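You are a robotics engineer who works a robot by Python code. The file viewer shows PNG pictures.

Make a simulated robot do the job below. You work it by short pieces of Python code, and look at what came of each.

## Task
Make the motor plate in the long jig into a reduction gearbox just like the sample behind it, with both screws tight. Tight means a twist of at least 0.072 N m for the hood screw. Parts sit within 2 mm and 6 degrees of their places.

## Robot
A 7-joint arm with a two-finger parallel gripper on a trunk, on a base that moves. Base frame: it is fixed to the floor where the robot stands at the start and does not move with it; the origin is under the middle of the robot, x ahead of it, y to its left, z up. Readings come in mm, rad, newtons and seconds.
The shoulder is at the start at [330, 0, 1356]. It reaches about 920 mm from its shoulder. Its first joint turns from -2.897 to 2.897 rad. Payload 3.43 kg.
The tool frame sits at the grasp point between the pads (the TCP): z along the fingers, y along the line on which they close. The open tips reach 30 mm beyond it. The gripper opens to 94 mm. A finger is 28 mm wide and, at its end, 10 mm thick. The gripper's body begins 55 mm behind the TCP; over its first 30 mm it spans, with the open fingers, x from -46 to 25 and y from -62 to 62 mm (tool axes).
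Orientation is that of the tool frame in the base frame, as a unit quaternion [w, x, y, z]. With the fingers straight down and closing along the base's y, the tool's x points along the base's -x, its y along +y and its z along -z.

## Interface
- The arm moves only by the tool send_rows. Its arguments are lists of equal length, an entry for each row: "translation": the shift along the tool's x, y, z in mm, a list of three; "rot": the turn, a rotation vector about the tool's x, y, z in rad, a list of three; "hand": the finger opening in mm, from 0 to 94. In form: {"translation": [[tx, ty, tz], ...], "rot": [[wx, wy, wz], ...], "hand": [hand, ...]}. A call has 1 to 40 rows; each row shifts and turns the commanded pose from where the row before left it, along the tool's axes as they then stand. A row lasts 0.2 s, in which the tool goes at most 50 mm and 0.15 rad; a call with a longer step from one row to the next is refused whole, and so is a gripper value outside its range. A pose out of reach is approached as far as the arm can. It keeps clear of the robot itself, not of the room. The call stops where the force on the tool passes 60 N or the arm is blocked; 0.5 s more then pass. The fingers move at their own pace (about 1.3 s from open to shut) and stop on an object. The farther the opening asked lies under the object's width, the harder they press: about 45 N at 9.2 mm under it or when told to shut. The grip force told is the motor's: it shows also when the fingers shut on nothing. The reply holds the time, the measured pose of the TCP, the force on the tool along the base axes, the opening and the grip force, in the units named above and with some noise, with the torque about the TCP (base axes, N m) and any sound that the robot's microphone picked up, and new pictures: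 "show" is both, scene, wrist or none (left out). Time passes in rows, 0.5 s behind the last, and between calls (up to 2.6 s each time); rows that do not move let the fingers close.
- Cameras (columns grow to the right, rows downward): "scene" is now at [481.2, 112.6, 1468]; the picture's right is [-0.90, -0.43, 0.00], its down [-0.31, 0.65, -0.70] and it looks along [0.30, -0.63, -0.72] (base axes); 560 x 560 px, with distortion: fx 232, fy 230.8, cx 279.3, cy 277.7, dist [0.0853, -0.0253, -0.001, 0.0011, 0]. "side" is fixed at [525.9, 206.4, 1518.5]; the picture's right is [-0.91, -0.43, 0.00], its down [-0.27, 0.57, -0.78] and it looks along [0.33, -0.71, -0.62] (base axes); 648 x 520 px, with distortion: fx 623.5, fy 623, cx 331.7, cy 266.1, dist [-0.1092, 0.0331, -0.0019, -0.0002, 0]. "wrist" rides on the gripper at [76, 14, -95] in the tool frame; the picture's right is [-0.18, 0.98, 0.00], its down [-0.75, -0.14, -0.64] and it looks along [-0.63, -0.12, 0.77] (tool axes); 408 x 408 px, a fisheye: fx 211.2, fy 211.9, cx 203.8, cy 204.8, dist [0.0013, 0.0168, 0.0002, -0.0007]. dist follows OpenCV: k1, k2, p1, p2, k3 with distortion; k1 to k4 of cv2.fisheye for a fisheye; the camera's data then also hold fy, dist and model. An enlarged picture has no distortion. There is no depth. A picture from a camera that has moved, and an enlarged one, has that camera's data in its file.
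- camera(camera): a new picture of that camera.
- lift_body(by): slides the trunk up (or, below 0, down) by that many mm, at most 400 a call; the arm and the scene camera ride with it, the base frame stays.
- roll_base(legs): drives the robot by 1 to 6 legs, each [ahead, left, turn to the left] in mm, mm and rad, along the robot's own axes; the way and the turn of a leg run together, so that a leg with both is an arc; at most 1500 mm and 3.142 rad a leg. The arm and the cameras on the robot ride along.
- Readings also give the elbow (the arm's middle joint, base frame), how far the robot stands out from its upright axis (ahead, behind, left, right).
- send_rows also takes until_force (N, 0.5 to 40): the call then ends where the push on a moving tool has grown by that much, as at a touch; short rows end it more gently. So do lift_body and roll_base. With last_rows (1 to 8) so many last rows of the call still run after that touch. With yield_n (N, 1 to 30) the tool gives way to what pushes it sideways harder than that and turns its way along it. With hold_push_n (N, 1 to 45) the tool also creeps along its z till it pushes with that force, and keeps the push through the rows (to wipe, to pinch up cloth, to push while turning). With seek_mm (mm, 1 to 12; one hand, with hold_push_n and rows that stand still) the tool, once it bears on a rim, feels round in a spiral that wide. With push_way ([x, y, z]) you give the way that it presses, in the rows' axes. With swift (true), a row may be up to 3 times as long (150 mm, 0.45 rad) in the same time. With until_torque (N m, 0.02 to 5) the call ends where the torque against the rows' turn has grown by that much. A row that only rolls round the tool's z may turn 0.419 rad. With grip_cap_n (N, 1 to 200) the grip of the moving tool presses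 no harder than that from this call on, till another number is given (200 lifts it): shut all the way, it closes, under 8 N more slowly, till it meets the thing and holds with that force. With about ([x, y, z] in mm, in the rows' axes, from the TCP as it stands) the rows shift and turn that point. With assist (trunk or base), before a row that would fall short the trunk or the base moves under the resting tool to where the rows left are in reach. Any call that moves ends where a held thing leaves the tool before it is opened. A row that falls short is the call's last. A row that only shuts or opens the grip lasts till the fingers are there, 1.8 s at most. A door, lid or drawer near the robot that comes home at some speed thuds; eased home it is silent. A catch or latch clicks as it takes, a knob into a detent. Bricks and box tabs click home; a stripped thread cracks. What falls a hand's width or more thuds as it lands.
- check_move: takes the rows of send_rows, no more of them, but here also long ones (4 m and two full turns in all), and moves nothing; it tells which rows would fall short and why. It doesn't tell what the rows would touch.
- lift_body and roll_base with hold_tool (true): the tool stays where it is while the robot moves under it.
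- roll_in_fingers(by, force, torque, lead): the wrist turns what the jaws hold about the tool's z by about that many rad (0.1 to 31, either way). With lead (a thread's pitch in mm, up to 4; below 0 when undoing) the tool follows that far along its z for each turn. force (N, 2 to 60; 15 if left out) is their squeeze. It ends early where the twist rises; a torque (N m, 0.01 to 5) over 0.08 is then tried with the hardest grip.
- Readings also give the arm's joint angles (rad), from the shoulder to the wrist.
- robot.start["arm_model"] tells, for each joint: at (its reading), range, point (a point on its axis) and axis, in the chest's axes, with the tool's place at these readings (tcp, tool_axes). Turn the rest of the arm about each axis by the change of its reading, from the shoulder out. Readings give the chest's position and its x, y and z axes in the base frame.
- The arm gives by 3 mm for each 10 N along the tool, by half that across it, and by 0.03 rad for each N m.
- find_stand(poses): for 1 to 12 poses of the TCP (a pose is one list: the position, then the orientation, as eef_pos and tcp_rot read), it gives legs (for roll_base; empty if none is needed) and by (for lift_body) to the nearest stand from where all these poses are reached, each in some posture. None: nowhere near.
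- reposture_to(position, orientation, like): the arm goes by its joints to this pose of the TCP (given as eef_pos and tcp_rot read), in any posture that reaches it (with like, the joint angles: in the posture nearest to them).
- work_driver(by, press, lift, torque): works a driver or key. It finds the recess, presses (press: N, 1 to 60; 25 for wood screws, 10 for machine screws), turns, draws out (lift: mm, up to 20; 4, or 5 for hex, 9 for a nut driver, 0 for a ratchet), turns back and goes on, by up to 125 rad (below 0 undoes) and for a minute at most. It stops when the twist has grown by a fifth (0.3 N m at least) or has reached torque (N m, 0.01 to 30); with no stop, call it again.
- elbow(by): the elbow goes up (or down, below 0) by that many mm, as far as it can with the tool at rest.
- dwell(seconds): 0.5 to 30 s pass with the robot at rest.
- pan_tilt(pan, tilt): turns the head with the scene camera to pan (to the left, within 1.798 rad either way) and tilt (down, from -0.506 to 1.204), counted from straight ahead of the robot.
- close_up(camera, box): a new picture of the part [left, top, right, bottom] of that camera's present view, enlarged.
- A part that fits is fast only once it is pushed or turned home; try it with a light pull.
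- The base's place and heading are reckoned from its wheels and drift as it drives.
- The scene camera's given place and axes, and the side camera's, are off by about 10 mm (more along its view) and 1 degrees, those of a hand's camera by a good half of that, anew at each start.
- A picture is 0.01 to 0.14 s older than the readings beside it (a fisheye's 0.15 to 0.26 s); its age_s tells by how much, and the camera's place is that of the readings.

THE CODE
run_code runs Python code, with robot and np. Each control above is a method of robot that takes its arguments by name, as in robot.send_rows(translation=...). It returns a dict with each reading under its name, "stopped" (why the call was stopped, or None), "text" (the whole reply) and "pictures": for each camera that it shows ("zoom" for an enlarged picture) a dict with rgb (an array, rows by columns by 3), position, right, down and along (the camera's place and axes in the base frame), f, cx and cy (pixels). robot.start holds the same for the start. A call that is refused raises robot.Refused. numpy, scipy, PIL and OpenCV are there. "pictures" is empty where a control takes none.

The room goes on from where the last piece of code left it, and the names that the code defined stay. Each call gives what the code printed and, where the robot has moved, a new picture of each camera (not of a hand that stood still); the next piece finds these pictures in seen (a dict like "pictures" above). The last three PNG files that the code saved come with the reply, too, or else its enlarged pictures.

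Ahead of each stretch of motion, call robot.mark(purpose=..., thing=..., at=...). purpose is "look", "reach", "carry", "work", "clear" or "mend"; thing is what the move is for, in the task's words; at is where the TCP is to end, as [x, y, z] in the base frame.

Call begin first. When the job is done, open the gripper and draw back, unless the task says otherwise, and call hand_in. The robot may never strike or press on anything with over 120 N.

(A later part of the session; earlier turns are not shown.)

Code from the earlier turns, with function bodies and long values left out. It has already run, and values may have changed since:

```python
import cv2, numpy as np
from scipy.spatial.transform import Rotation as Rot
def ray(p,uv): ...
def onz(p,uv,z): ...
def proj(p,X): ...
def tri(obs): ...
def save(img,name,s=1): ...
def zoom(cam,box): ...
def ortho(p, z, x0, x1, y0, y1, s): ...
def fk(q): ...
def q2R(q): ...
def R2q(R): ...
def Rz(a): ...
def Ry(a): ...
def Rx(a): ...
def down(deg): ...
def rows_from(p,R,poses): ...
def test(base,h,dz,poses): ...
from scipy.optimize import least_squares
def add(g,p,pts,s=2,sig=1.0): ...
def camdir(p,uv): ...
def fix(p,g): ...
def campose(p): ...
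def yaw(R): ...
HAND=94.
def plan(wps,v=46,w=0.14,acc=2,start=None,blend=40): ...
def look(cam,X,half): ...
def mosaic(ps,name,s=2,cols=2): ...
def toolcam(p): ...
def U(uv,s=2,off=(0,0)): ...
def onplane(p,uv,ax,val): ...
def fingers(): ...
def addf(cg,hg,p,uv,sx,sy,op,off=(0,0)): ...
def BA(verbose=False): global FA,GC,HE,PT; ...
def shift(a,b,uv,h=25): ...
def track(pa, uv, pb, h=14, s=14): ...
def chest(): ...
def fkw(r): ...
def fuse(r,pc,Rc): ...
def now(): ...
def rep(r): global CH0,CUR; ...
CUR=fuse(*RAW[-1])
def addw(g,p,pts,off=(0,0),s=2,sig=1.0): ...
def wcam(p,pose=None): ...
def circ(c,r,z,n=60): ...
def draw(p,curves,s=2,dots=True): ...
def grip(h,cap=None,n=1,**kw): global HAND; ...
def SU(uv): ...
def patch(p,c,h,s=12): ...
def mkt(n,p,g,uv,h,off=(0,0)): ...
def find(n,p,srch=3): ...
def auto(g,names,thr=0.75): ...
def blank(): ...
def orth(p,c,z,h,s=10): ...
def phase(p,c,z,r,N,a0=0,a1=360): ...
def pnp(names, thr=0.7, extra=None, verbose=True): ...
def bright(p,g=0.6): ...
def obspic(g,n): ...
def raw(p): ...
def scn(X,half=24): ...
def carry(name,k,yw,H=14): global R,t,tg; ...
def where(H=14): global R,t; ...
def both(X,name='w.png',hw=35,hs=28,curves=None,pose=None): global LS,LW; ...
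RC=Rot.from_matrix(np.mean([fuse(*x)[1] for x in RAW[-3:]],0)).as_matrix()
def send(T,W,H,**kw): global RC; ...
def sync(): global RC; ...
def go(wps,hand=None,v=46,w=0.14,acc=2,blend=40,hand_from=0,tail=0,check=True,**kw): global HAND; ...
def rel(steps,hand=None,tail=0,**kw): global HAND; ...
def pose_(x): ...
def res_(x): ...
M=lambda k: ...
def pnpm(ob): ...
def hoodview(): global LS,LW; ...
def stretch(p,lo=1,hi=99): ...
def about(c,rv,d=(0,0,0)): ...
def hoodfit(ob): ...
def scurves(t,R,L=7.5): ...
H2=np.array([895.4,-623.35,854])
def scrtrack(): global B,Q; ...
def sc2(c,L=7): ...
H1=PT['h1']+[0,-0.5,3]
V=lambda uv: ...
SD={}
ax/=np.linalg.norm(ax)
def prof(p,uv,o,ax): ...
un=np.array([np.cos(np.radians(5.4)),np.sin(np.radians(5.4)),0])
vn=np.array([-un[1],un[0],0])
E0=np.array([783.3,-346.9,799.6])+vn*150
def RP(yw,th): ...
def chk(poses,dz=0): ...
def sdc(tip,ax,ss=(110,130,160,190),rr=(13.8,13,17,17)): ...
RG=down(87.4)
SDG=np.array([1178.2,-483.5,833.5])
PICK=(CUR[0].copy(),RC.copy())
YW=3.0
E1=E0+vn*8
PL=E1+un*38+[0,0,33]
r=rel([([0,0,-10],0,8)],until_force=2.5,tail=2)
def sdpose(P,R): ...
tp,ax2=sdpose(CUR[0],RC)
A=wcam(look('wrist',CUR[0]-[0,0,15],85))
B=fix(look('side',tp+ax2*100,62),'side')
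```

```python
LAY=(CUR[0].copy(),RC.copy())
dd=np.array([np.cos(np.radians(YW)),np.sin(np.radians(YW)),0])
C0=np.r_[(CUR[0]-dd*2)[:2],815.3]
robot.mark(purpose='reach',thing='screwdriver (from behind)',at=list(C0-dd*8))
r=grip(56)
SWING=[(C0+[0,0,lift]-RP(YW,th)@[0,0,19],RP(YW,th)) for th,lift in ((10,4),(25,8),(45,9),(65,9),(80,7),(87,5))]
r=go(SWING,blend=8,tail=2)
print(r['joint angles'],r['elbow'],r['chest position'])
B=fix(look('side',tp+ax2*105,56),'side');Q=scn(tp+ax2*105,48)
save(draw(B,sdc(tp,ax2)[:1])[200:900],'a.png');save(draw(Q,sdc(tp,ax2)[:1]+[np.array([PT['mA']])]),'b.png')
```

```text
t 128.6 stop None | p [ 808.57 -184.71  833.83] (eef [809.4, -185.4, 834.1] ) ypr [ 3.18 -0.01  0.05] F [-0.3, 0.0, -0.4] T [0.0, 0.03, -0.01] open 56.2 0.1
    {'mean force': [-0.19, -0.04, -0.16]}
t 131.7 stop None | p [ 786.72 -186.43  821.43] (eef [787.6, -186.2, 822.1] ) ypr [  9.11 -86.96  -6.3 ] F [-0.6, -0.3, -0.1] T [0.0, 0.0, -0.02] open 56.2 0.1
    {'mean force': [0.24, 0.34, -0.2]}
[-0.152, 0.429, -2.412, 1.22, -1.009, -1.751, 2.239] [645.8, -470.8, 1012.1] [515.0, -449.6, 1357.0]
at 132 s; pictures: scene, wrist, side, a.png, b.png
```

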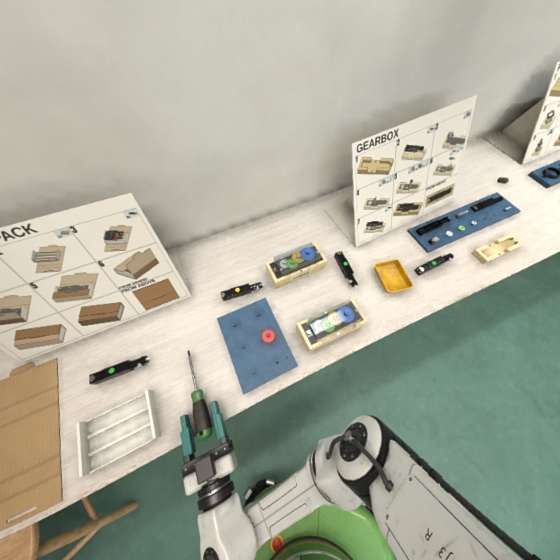

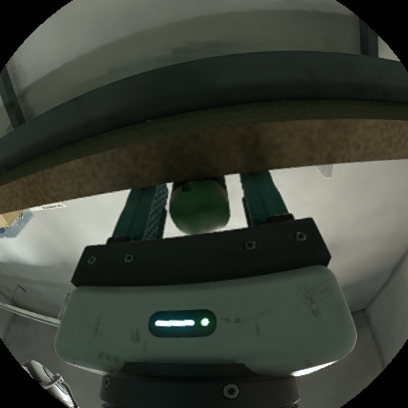

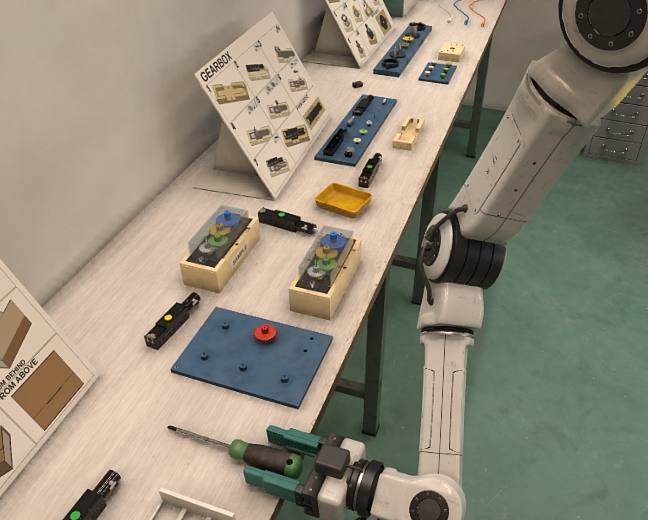

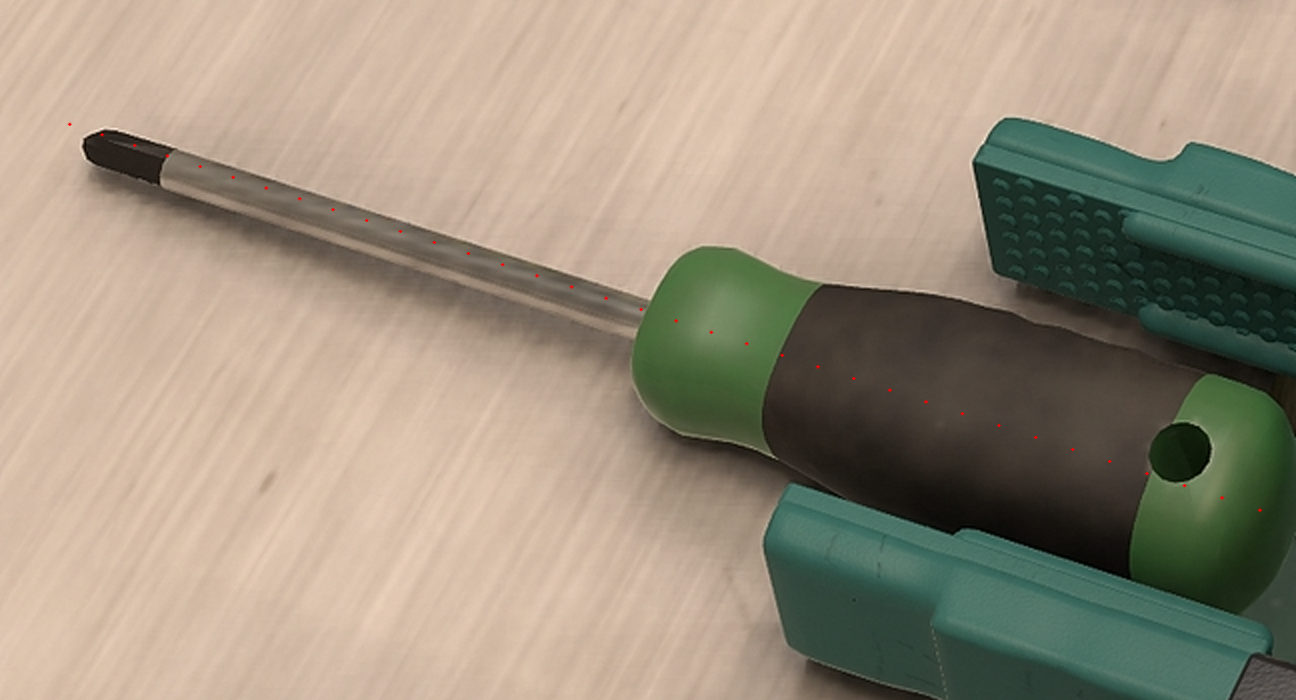

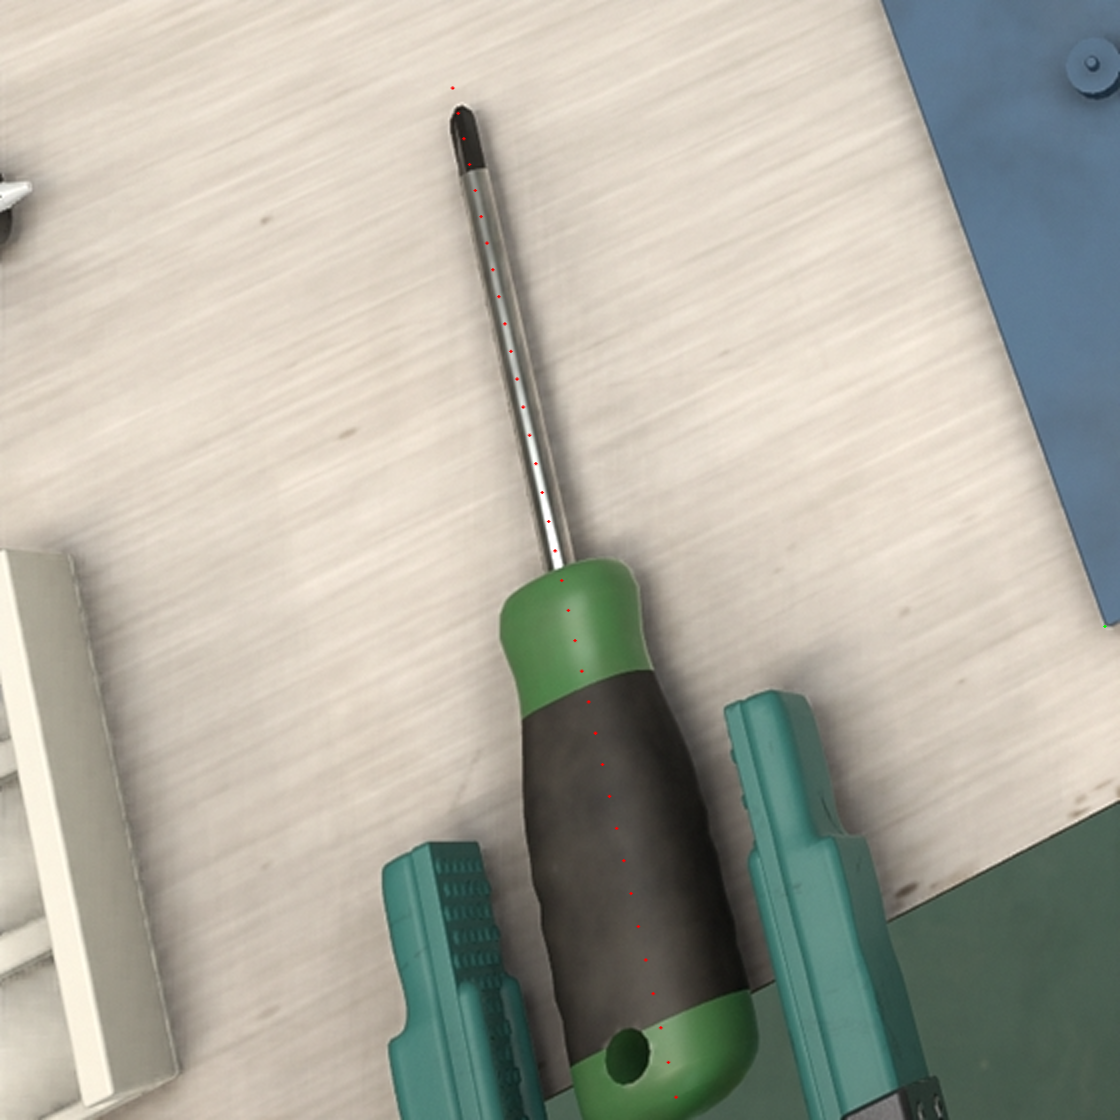

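```python
D2={}
for n,u1,u2 in [('tip',(84,346),(460,105)),('black',(166,368),(472,172)),('neck',(642,519),(560,567)),('hole',(1180,652),(628,1057)),('fA',(974,358),(724,709)),('fB',(789,685),(428,843))]:
    D2[n],e=tri([(B,U(u1)),(Q,U(u2))]);print(n,D2[n],round(e[0],2),'tool',CUR[1].T@(D2[n]-CUR[0]))
# axis from silhouettes
pairs=[(B,(172,351),(161,386)),(B,(649,500),(636,537)),(B,(720,447),(672,632)),(B,(822,484),(776,657)),(Q,(458,175),(487,168)),(Q,(543,572),(576,561)),(Q,(523,719),(654,669)),(Q,(500,630),(636,585)),(Q,(570,1068),(751,991))]
def axfit(pairs,tip0,ax0):
    e1=np.cross(ax0,[0.3,0.2,1]);e1/=np.linalg.norm(e1);e2=np.cross(ax0,e1)
    def mk(x):
        a=ax0+e1*x[2]/100+e2*x[3]/100;return tip0+e1*x[0]+e2*x[1],a/np.linalg.norm(a)
    def off(p,uv,o,a):
        n=np.cross(a,ray(p,uv)[0]);return (p['position']-o)@n/np.linalg.norm(n)
    def res(x):
        o,a=mk(x);return [(off(p,U(u),o,a)+off(p,U(v),o,a))/2 for p,u,v in pairs]
    s=least_squares(res,np.zeros(4));print('axis fit',s.fun);return mk(s.x)
tp,ax2=axfit(pairs,D2['tip'],ax2);print(tp,ax2,np.degrees(np.arcsin(ax2[2])),np.degrees(np.arctan2(-ax2[1],-ax2[0])),tp+ax2*130,tp+ax2*160,tp+ax2*190)
print(CUR[1])
```

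```text
tip [ 958.39 -176.31  803.14] 0.46 tool [  9.19   1.75 172.68]
black [ 942.59 -176.97  805.66] 0.66 tool [  7.5    1.86 156.76]
neck [ 857.48 -181.68  811.28] 1.38 tool [ 6.38  1.31 71.33]
hole [ 767.61 -184.03  830.82] 0.44 tool [ -8.4    3.29 -19.44]
fA [ 817.95 -213.82  833.74] 0.43 tool [-13.7  -28.97  29.16]
fB [ 814.84 -155.28  832.33] 0.48 tool [-12.62  29.66  28.99]
axis fit [-0.02  0.23 -0.23  0.01 -0.02 -0.06  0.2  -0.05 -0.07]
[ 958.44 -176.35  804.16] [-1.   -0.06  0.06] 3.4345062718000428 3.1664239891730834 [ 828.87 -183.51  811.94] [ 798.97 -185.17  813.74] [ 769.07 -186.82  815.54]
[[-0.05 -0.05  1.  ]
 [-0.01  1.    0.05]
 [-1.   -0.01 -0.05]]
at 132 s; pictures: none, as the robot has not moved
```

```python
RA=RP(3.15,85.75);PA=np.array([796.9,-185.6,816.7])
T,W=rows_from(CUR[0],RC,[(CUR[0]*0.6+PA*0.4+[0,0,1],RA),(PA+[0,0,2.2],RA)]+[(PA+[0,0,2.2-0.7*k],RA) for k in range(1,6)]+[(PA+[0,0,-1.3],RA)]*2)
r=rep(send(T,W,[44]*len(T),until_force=2.5));sync()
print(CUR[1].T@(tp-CUR[0]),CUR[1].T@(tp+ax2*160-CUR[0]))
B=fix(look('side',tp+ax2*160,36),'side');A=wcam(look('wrist',CUR[0]-dd*30,60))
mosaic([draw(bright(A),[CUR[0]+CUR[1][:,2]*np.arange(-55,30,4.)[:,None]]),draw(B,[])[112:928,240:1056]],'w.png',1)
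```

```text
t 133.8 stop stopped in row 8: the force on the tool changed by as much as was asked; the commanded pose now lies on the row's line, as far along as the tool got | p [ 796.32 -184.89  816.07] (eef [797.3, -184.8, 816.7] ) ypr [  2.95 -85.92  -0.05] F [-0.4, -0.9, 2.1] T [-0.04, -0.07, 0.0] open 44.3 0.4
    {'stopped in row 8': "the force on the tool changed by as much as was asked; the commanded pose now lies on the row's line, as far along as the tool got"}
[  0.33   0.33 162.78] [ 2.13 -0.42  2.79]
at 134 s; pictures: scene, wrist, side, w.png
```

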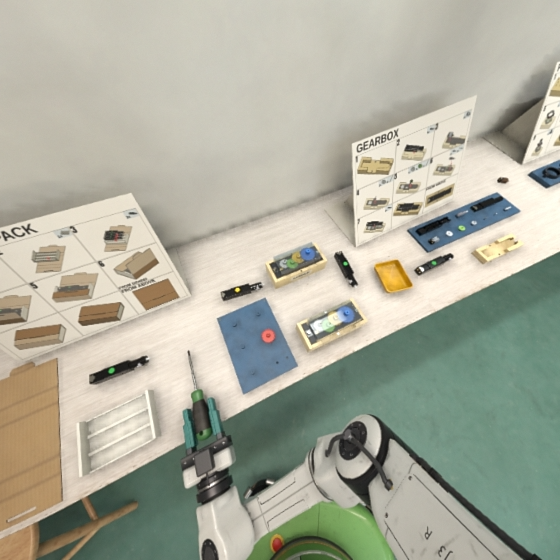

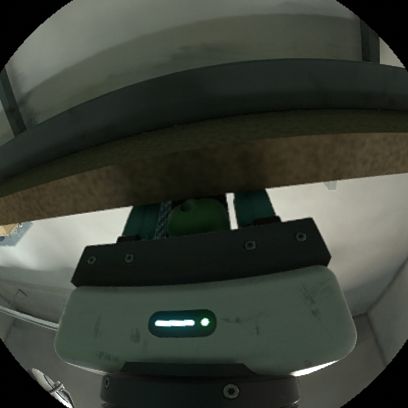

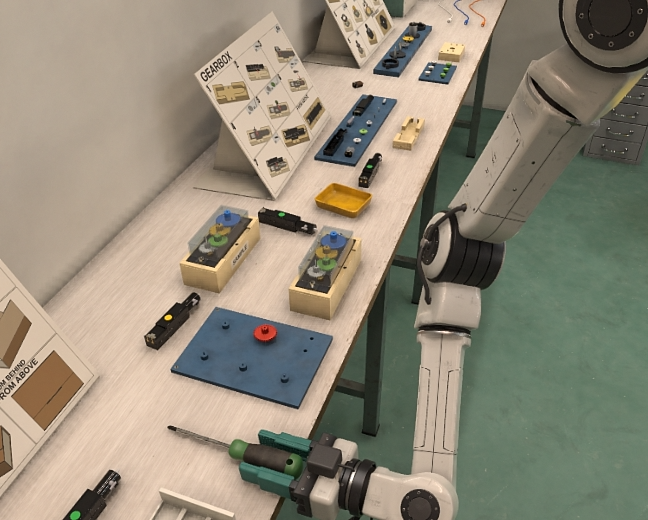

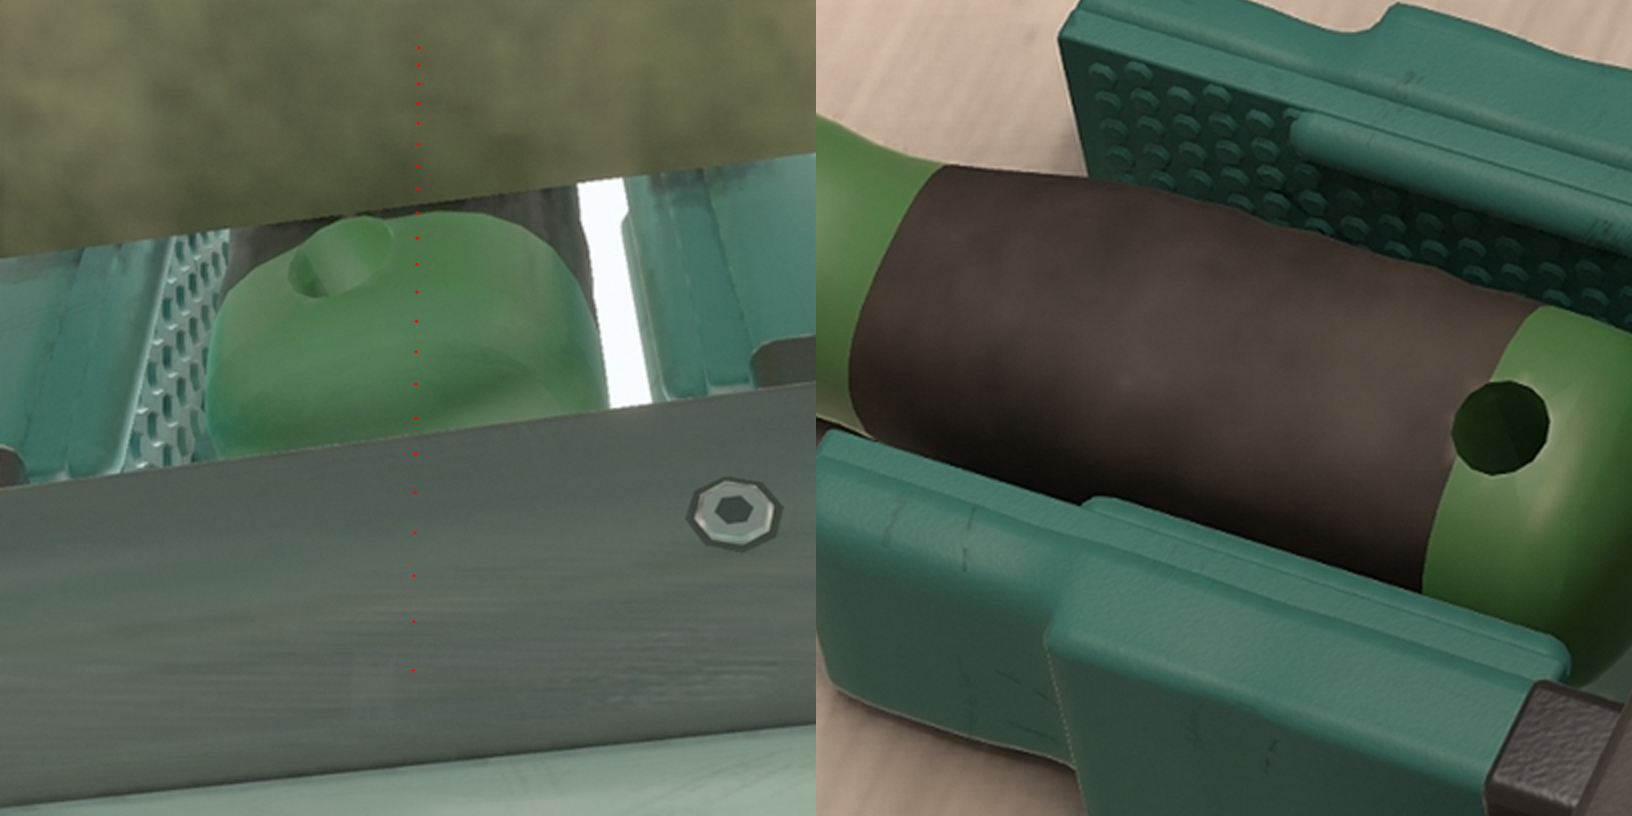

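```python
r=grip(0,cap=200)
AXG=(CUR[0].copy(),RC.copy())
TIP=np.array([0,0,162.5])
def tippath(wps,**kw):
    T,W=plan(wps,start=(CUR[0],RC),**kw);p,R=CUR[0].copy(),RC;out=[]
    for a_,b_ in zip(T,W):
        p=p+R@a_;R=R@Rot.from_rotvec(b_).as_matrix();out.append(np.r_[p,p+R@TIP])
    print(np.array(out).round(0));print(robot.check_move(translation=T,rot=W,hand=[0]*len(T))['text'])
p=CUR[0];S1=np.r_[H1[:2],860.7];S2=np.r_[H2[:2],860.4]
WPS=[(p+[0,0,70],RP(3,84)),(S1+[-5,25,162.5+60],down(60)),(S1+[0,2,162.5+16],down(60))]
tippath(WPS,blend=35,acc=3)
B=fix(look('side',tp+ax2*105,56),'side');save(draw(B,sdc(tp,ax2)[:1])[200:900],'a.png')
```

```text
t 134.6 stop None | p [ 796.22 -185.01  815.77] (eef [797.3, -184.8, 816.6] ) ypr [  3.52 -86.03  -0.57] F [0.8, 0.8, 2.5] T [-0.01, -0.04, 0.03] open 32.8 45.2
    {'mean force': [0.09, -0.11, 2.0]}
[[ 796. -185.  827.  958. -176.  814.]
 [ 796. -185.  850.  958. -176.  836.]
 [ 797. -189.  874.  959. -180.  857.]
 [ 802. -205.  900.  960. -189.  866.]
 [ 809. -229.  917.  961. -204.  866.]
 [ 816. -251.  933.  960. -221.  864.]
 [ 822. -273.  949.  956. -239.  864.]
 [ 829. -295.  965.  950. -258.  864.]
 [ 835. -317.  981.  943. -280.  865.]
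 [ 842. -339.  997.  935. -303.  869.]
 [ 848. -361. 1013.  925. -329.  873.]
 [ 855. -383. 1029.  914. -355.  880.]
 [ 861. -405. 1045.  903. -384.  889.]
 [ 868. -428. 1061.  892. -414.  901.]
 [ 875. -453. 1073.  882. -449.  910.]
 [ 879. -467. 1066.  879. -467.  903.]
 [ 881. -476. 1049.  881. -476.  887.]
 [ 882. -482. 1039.  882. -482.  877.]]
would fall short: row 5, 6, 7, 8, 9, 10, 11, 12, 13, 14, 15, 16 (row 5: joint 3 at its end (1 is at the shoulder); short by 24.0 mm and 0.105 rad; another posture of the arm reaches the last pose; with assist the robot looks for a place from which the rows are in reach)
at 135 s; pictures: scene, wrist, side, a.png
```

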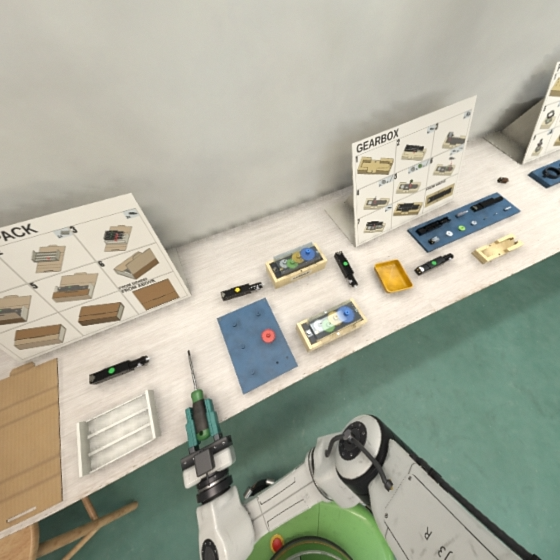

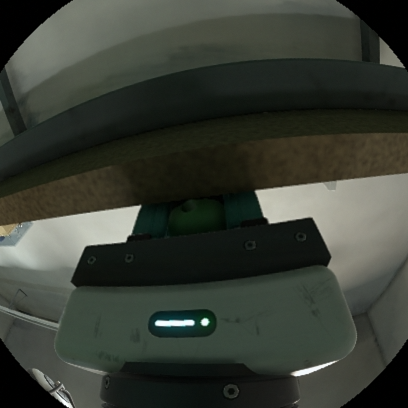

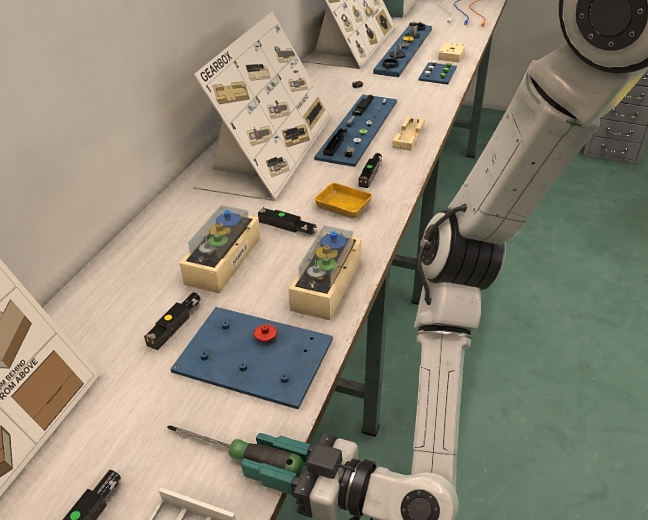

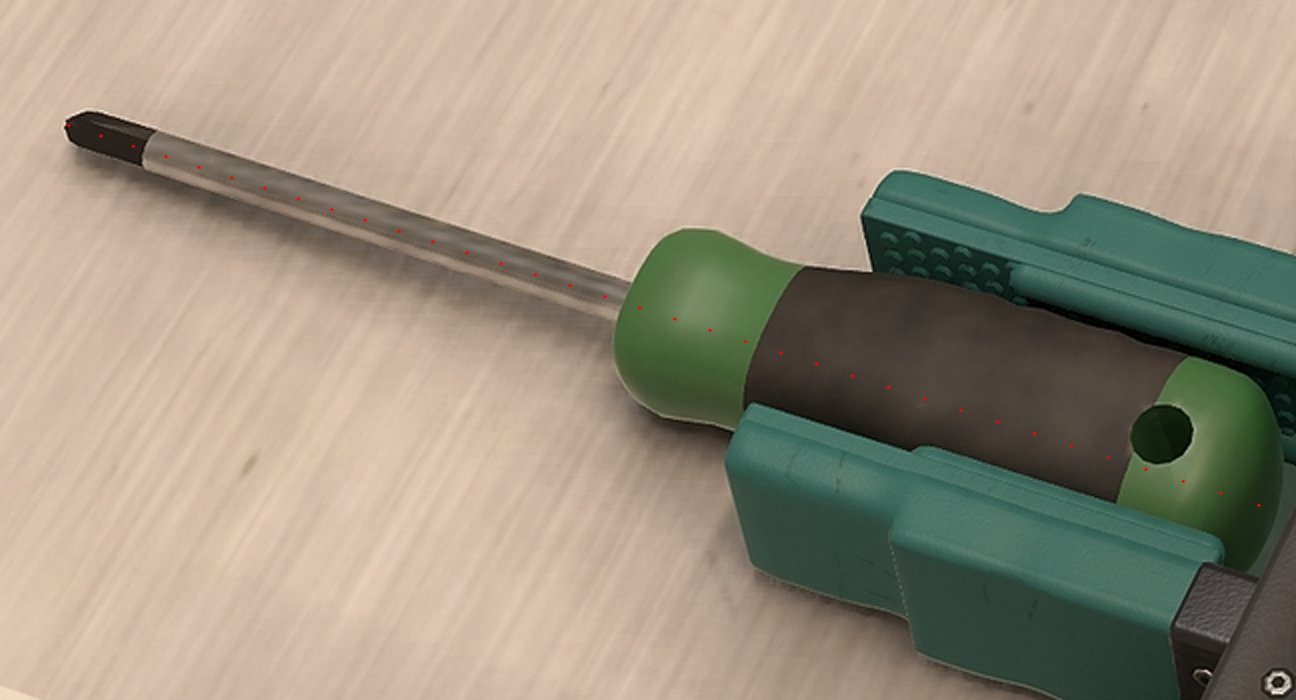

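```python
def tryp(wps,**kw):
    T,W=plan(wps,start=(CUR[0],RC),**kw);p,R=CUR[0].copy(),RC;out=[]
    for a_,b_ in zip(T,W):
        p=p+R@a_;R=R@Rot.from_rotvec(b_).as_matrix();out.append(p+R@TIP)
    return len(T),np.array(out)[3:,2].min().round(),robot.check_move(translation=T[:40],rot=W[:40],hand=[HAND]*len(T[:40]))['text'][:130]
OPT={}
for k,(via,th,yw) in enumerate([([40,0,170],40,60),([60,-30,190],30,60),([80,-60,220],10,60),([60,-30,190],30,20),([100,0,150],50,60)]):
    OPT[k]=[(p+[0,0,40],RP(3,82)),(p+via,RP(3,th)),(S1+[-2,25,162.5+55],down(yw)),(S1+[0,2,162.5+16],down(yw))]
    print(k,tryp(OPT[k],blend=35,acc=3))
```

```text
0 (19, np.float64(838.0), 'every row is in reach')
1 (20, np.float64(835.0), 'every row is in reach')
2 (22, np.float64(829.0), 'every row is in reach')
3 (17, np.float64(835.0), 'every row is in reach')
4 (19, np.float64(841.0), 'every row is in reach')
at 135 s; pictures: scene, wrist, side
```

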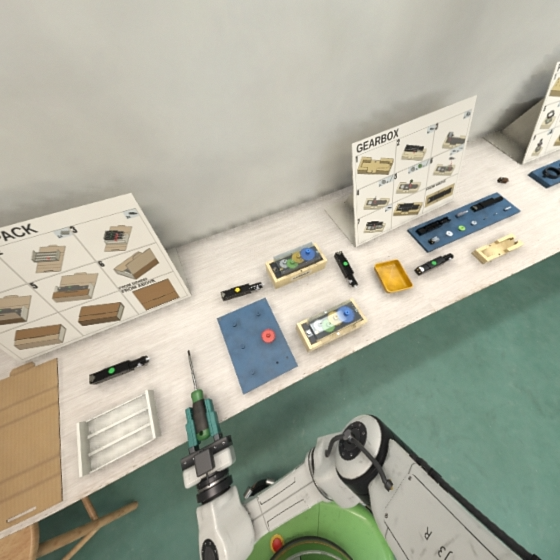

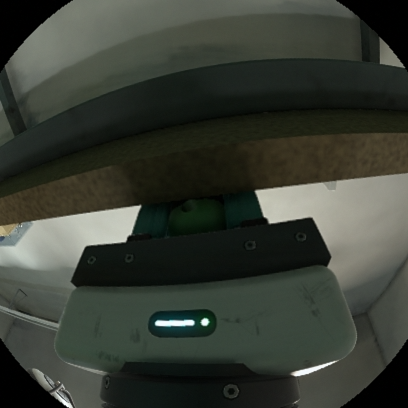

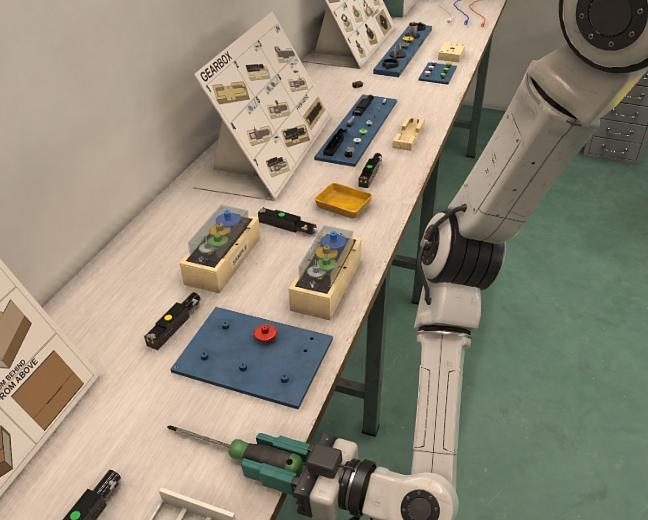

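```python
robot.mark(purpose='carry',thing='screwdriver (to the near hood screw)',at=list(S1+[0,0,168]))
r=go(OPT[0],blend=35,acc=3,tail=2)
print(r['joint angles'],r['elbow'],r['chest position'])
def tipview(S,hs=20):
    global A,B,Q
    tq=CUR[0]+CUR[1]@TIP;m=(tq+S)/2
    A=wcam(look('wrist',m,17));B=fix(look('side',m,hs),'side');Q=scn(m,14)
    cs=[tq-CUR[1][:,2]*np.arange(0,30,3.)[:,None],circ(S,3.7,S[2],20)]
    mosaic([draw(bright(A,.7),cs)[136:680,136:680],draw(bright(B,.7),cs)[248:792,376:920],draw(Q,cs)[288:832,288:832]],'w.png',1,3)
UA=lambda uv:U(np.array(uv)+[136,136]);UB=lambda uv:U(np.array(uv)+[376-544,248]);UQ=lambda uv:U(np.array(uv)+[288-1088,288])
tipview(S1)
```

```text
t 138.9 stop None | p [ 880.63 -484.47 1039.33] (eef [880.8, -483.7, 1039.8] ) ypr [59.52 -0.22 -0.09] F [0.1, 0.3, -1.7] T [0.0, -0.02, 0.0] open 32.8 45.0
    {'mean force': [0.27, -0.28, -1.15]}
[0.696, 1.255, -1.815, 2.403, 1.178, -1.642, 0.19] [675.6, -763.3, 1232.6] [515.0, -449.7, 1356.9]
at 139 s; pictures: scene, wrist, side, w.png
```

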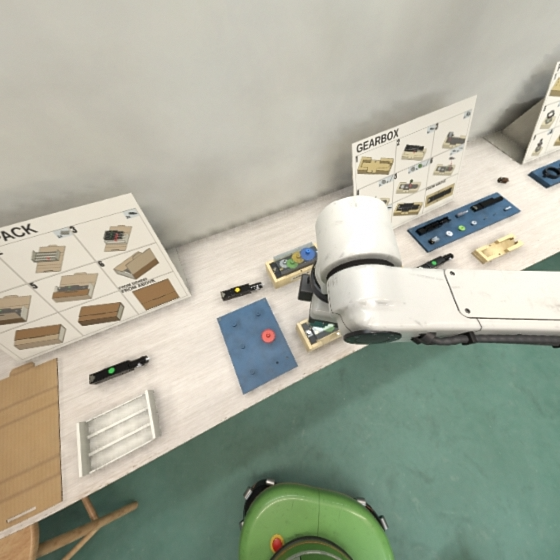

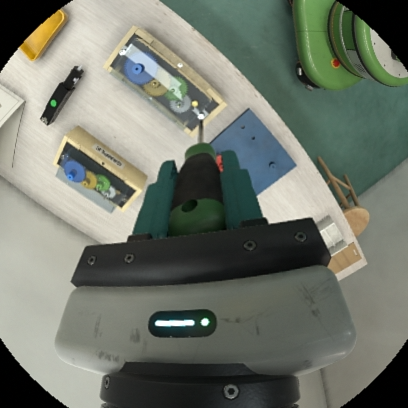

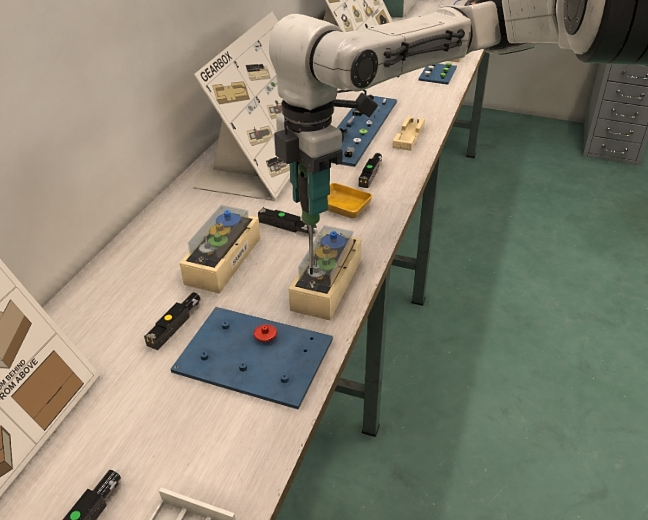

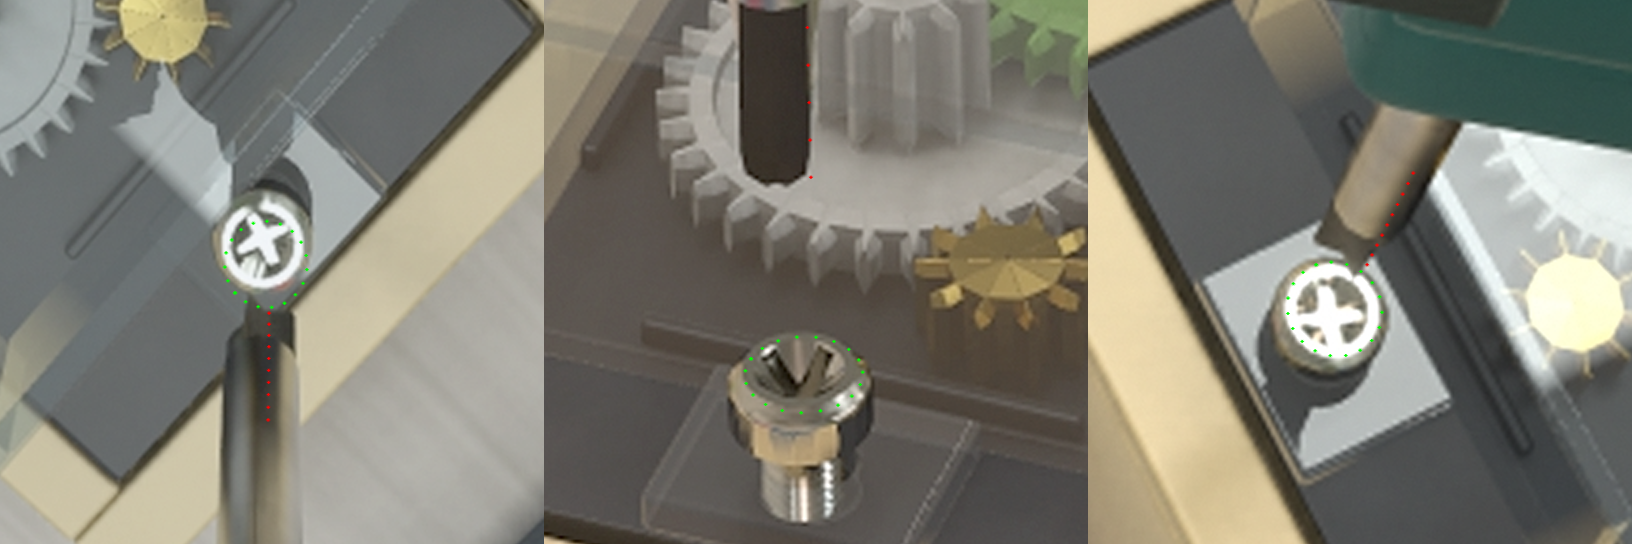

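```python
def axfit2(pairs,tip0,ax0,w=0.3):
    e1=np.cross(ax0,[1,0.2,0.1]);e1/=np.linalg.norm(e1);e2=np.cross(ax0,e1)
    def mk(x):
        a=ax0+e1*x[2]/100+e2*x[3]/100;return tip0+e1*x[0]+e2*x[1],a/np.linalg.norm(a)
    def off(p,uv,o,a):
        n=np.cross(a,ray(p,uv)[0]);return (p['position']-o)@n/np.linalg.norm(n)
    def res(x):
        o,a=mk(x);return [(off(p,u,o,a)+off(p,v,o,a))/2 for p,u,v in pairs]+[x[2]*w,x[3]*w]
    s=least_squares(res,np.zeros(4));print('axis fit',s.fun);return mk(s.x)
def moved(p,uv,X):
    q=dict(p);q['position']=p['position']+(X-onz(p,uv,X[2]));return q
S1,e=tri([(B,UB((800,371))),(Q,UQ((1332,310)))]);print(S1,e)
A_=moved(A,UA((264,247)),S1)
o,a_=axfit2([(B,UB((740,10)),UB((807,10))),(B,UB((742,140)),UB((810,140))),(Q,UQ((1380,105)),UQ((1452,137))),(Q,UQ((1334,208)),UQ((1398,238))),(A_,UA((222,380)),UA((297,380))),(A_,UA((221,540)),UA((302,540)))],CUR[0]+CUR[1]@TIP,CUR[1]@[0.012,0,-1])
s_=prof(B,UB((777,185)),o,a_);tq=o+a_*s_[0];print(tq,a_*100,'tool',CUR[1].T@(tq-CUR[0]),'to go',S1-tq)
Z=look('wrist',CUR[0]+CUR[1]@[0,0,95],30);save(draw(toolcam(bright(Z)),[np.array([[0,0,z] for z in range(40,165,6)])]),'w.png')
Z2=fix(look('side',CUR[0]+CUR[1]@[0,0,95],42),'side');save(draw(Z2,[tq+np.array([[0,0,z] for z in range(0,165,6)])])[:,448:848],'a.png')
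```

```text
[ 881.83 -483.38  861.17] [np.float64(0.08834202900881993), np.float64(0.0883420290087722)]
axis fit [ 0.28  0.19 -0.02 -0.42 -0.03  0.14  0.14  0.14]
[ 882.69 -482.8   876.46] [-1.49 -0.92 99.98] tool [ -1.85  -0.68 162.88] to go [ -0.86  -0.57 -15.29]
at 139 s; pictures: w.png, a.png
```

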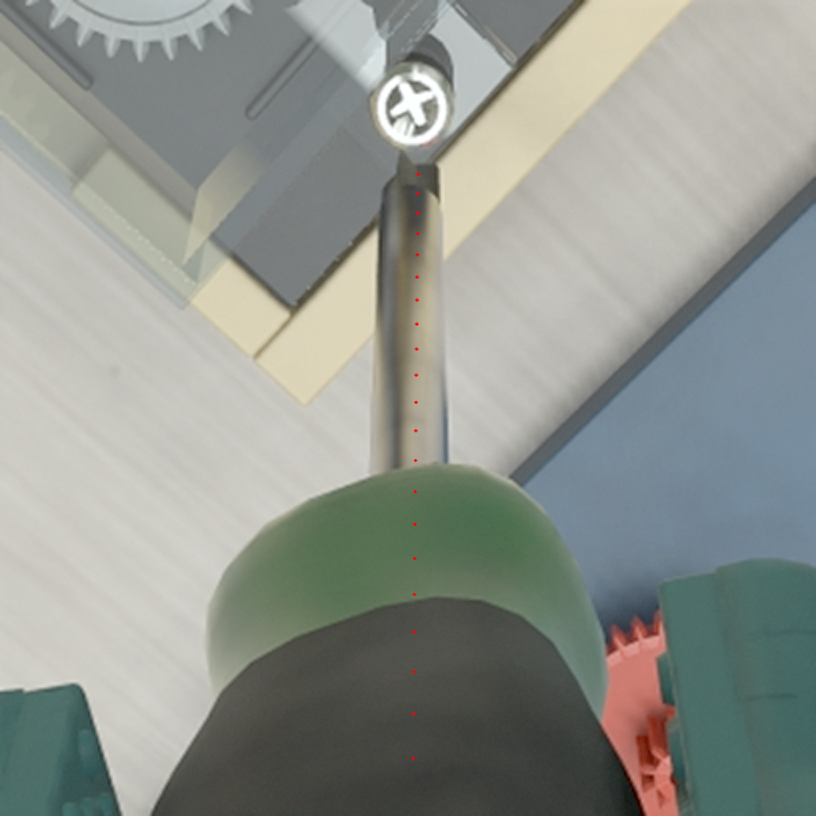

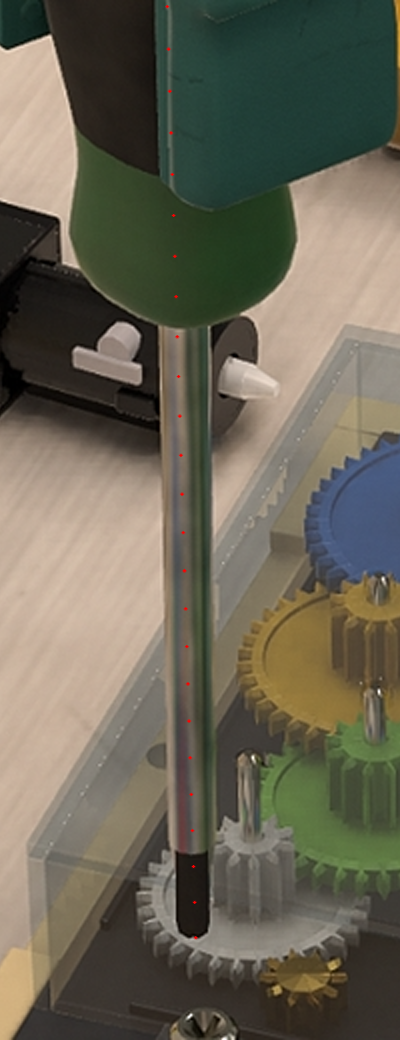

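```python
TIP=np.array([-1.2,-0.7,162.9])
r=rel([([-0.8,-0.5,-10.2],0,3)],tail=2,until_force=3)
B=fix(look('side',S1+[0,0,6],16),'side');Q=scn(S1+[0,0,6],14)
cs=[S1+np.array([[0,0,z] for z in range(5,30,3)])]
mosaic([draw(bright(B,.7),cs)[248:792,376:920],draw(Q,cs)[288:832,288:832]],'w.png',1,3)
```

```text
t 140.1 stop None | p [ 880.4  -482.97 1029.14] (eef [880.3, -482.4, 1028.8] ) ypr [59.62 -0.28 -0.18] F [0.5, 0.4, 0.0] T [0.0, 0.0, -0.01] open 32.8 45.8
    {'mean force': [0.04, -0.57, -1.06]}
at 140 s; pictures: scene, wrist, side, w.png
```

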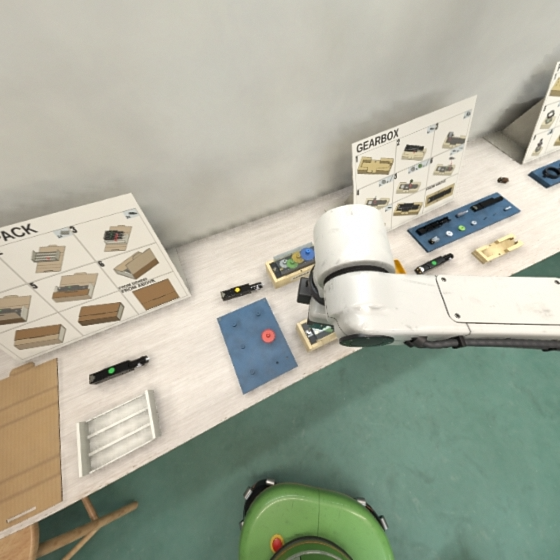

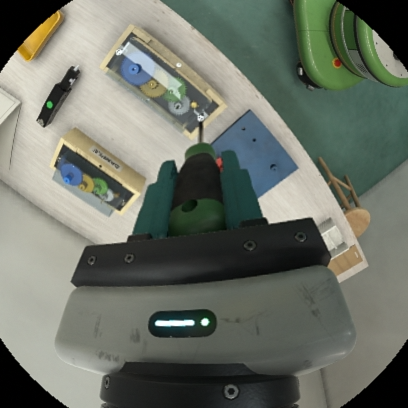

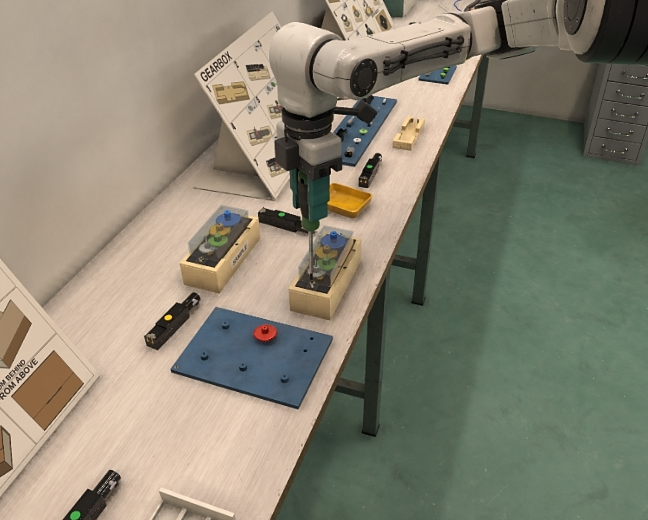

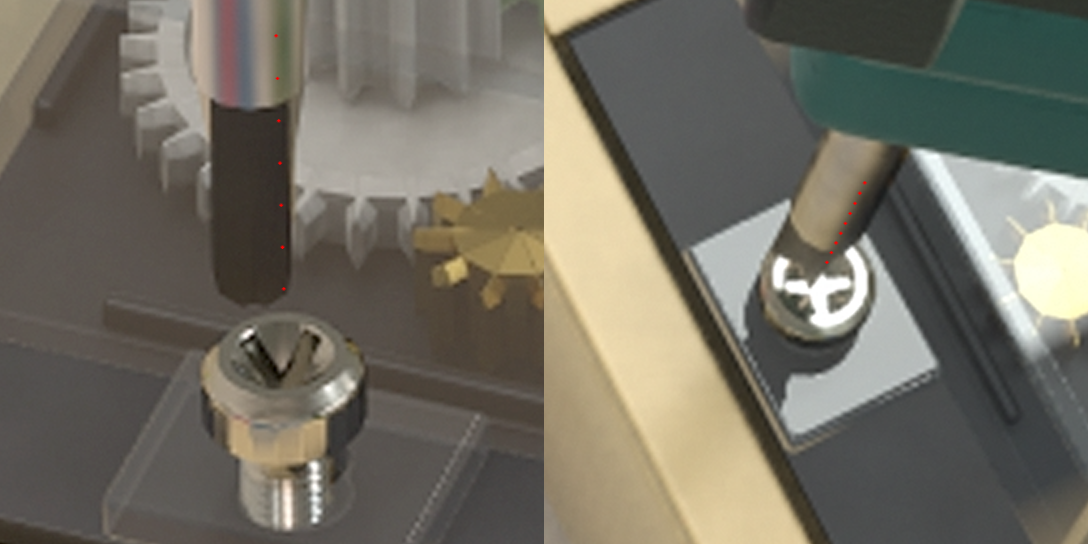

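```python
U1=lambda uv:U(np.array(uv)+[376,248]);U2=lambda uv:U(np.array(uv)+[288-544,288])
o,a_=axfit2([(B,U1((195,30)),U1((305,30))),(B,U1((212,240)),U1((293,240))),(Q,U2((790,215)),U2((864,236))),(Q,U2((828,133)),U2((905,152)))],CUR[0]+CUR[1]@TIP,CUR[1]@[0.012,0,-1],w=2)
e=S1-o;print(e)
r=rel([([e[0]*0.8,e[1]*0.8,0],0,1)],tail=2)
B=fix(look('side',S1+[0,0,6],16),'side');Q=scn(S1+[0,0,6],14)
mosaic([draw(bright(B,.7),cs)[248:792,376:920],draw(Q,cs)[288:832,288:832]],'w.png',1,3)
```

```text
axis fit [ 0.01 -0.01 -0.19  0.19  0.01 -0.02]
[-1.75 -0.2  -5.08]
t 140.8 stop None | p [ 878.88 -484.15 1028.62] (eef [879.4, -483.2, 1028.7] ) ypr [59.46 -0.22 -0.11] F [0.2, -0.7, -0.7] T [-0.06, 0.0, 0.0] open 32.8 44.7
    {'mean force': [-0.37, 0.41, -0.28]}
at 141 s; pictures: scene, wrist, side, w.png
```

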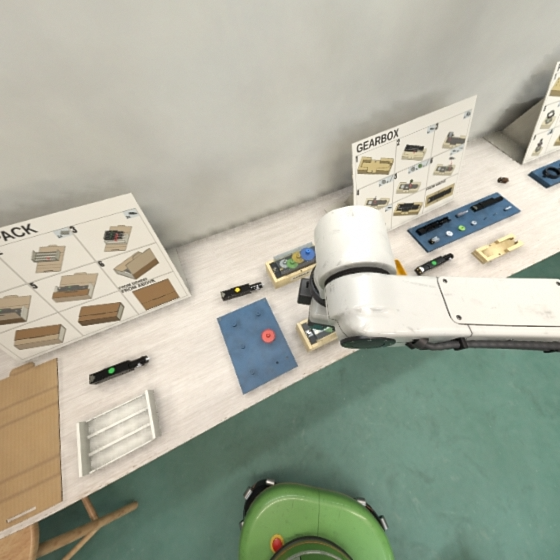

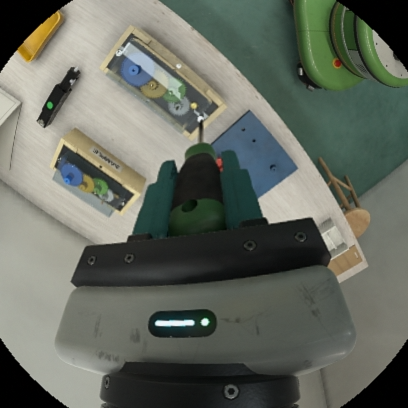

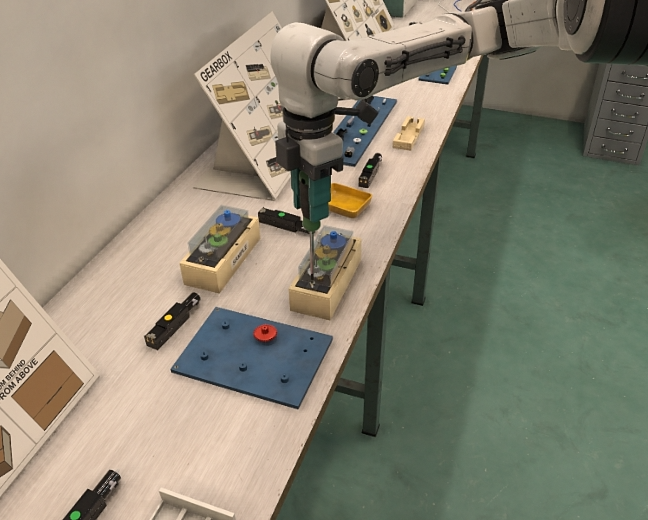

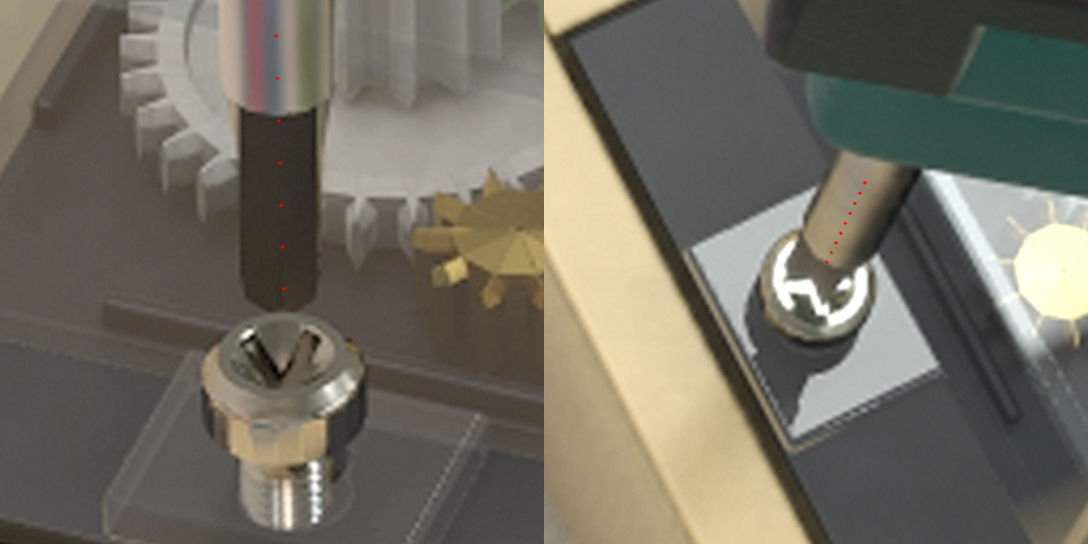

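```python
robot.mark(purpose='work',thing='near hood screw',at=list(CUR[0]-[0,0,10]))
PRE=(CUR[0].copy(),RC.copy())
r=robot.work_driver(by=40,press=10,lift=4,torque=0.12);print(r['text']);rep(r);sync()
B=fix(look('side',S1+[0,0,6],16),'side');Q=scn(S1+[0,0,6],14)
cs=[S1+np.array([[0,0,z] for z in range(5,30,3)]),circ(S1,3.7,858,20)]
mosaic([draw(bright(B,.7),cs)[298:842,376:920],draw(Q,cs)[288:832,288:832]],'w.png',1,3)
```

```text
time: 195.4
eef_pos: [881.3, -484.0, 1024.6]
tcp_rot: [-0.001, 0.636, 0.771, 0.0]
wrist_force: [0.0, 0.2, -0.5]
ft_torque: [0.02, 0.02, -0.01]
opening: 32.6
finger_force: 44.5
joint angles: [0.737, 0.874, -1.674, 2.372, 0.99, -1.988, 2.424]
elbow: [644.1, -701.3, 1118.4]
trunk travel left (down, up): [-553.0, 57.0]
robot x, y, heading: [228.6, -288.2, -0.507]
stands out: [721.0, 450.0, 327.0, 335.0]
chest position: [515.1, -448.1, 1356.5]
chest axes: [[0.8765, -0.4814, -0.0002], [0.4814, 0.8765, 0.0], [0.0002, -0.0001, 1.0]]
head pan, tilt: [0.152, 1.098]
turned: 8.43
t 195.4 stop None | p [ 880.46 -484.6  1025.55] (eef [881.3, -484.0, 1024.6] ) ypr [-79.04   0.12  -0.07] F [0.0, 0.2, -0.5] T [0.02, 0.02, -0.01] open 32.6 44.5
    {'turned': 8.43}
at 195 s; pictures: scene, wrist, side, w.png
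```

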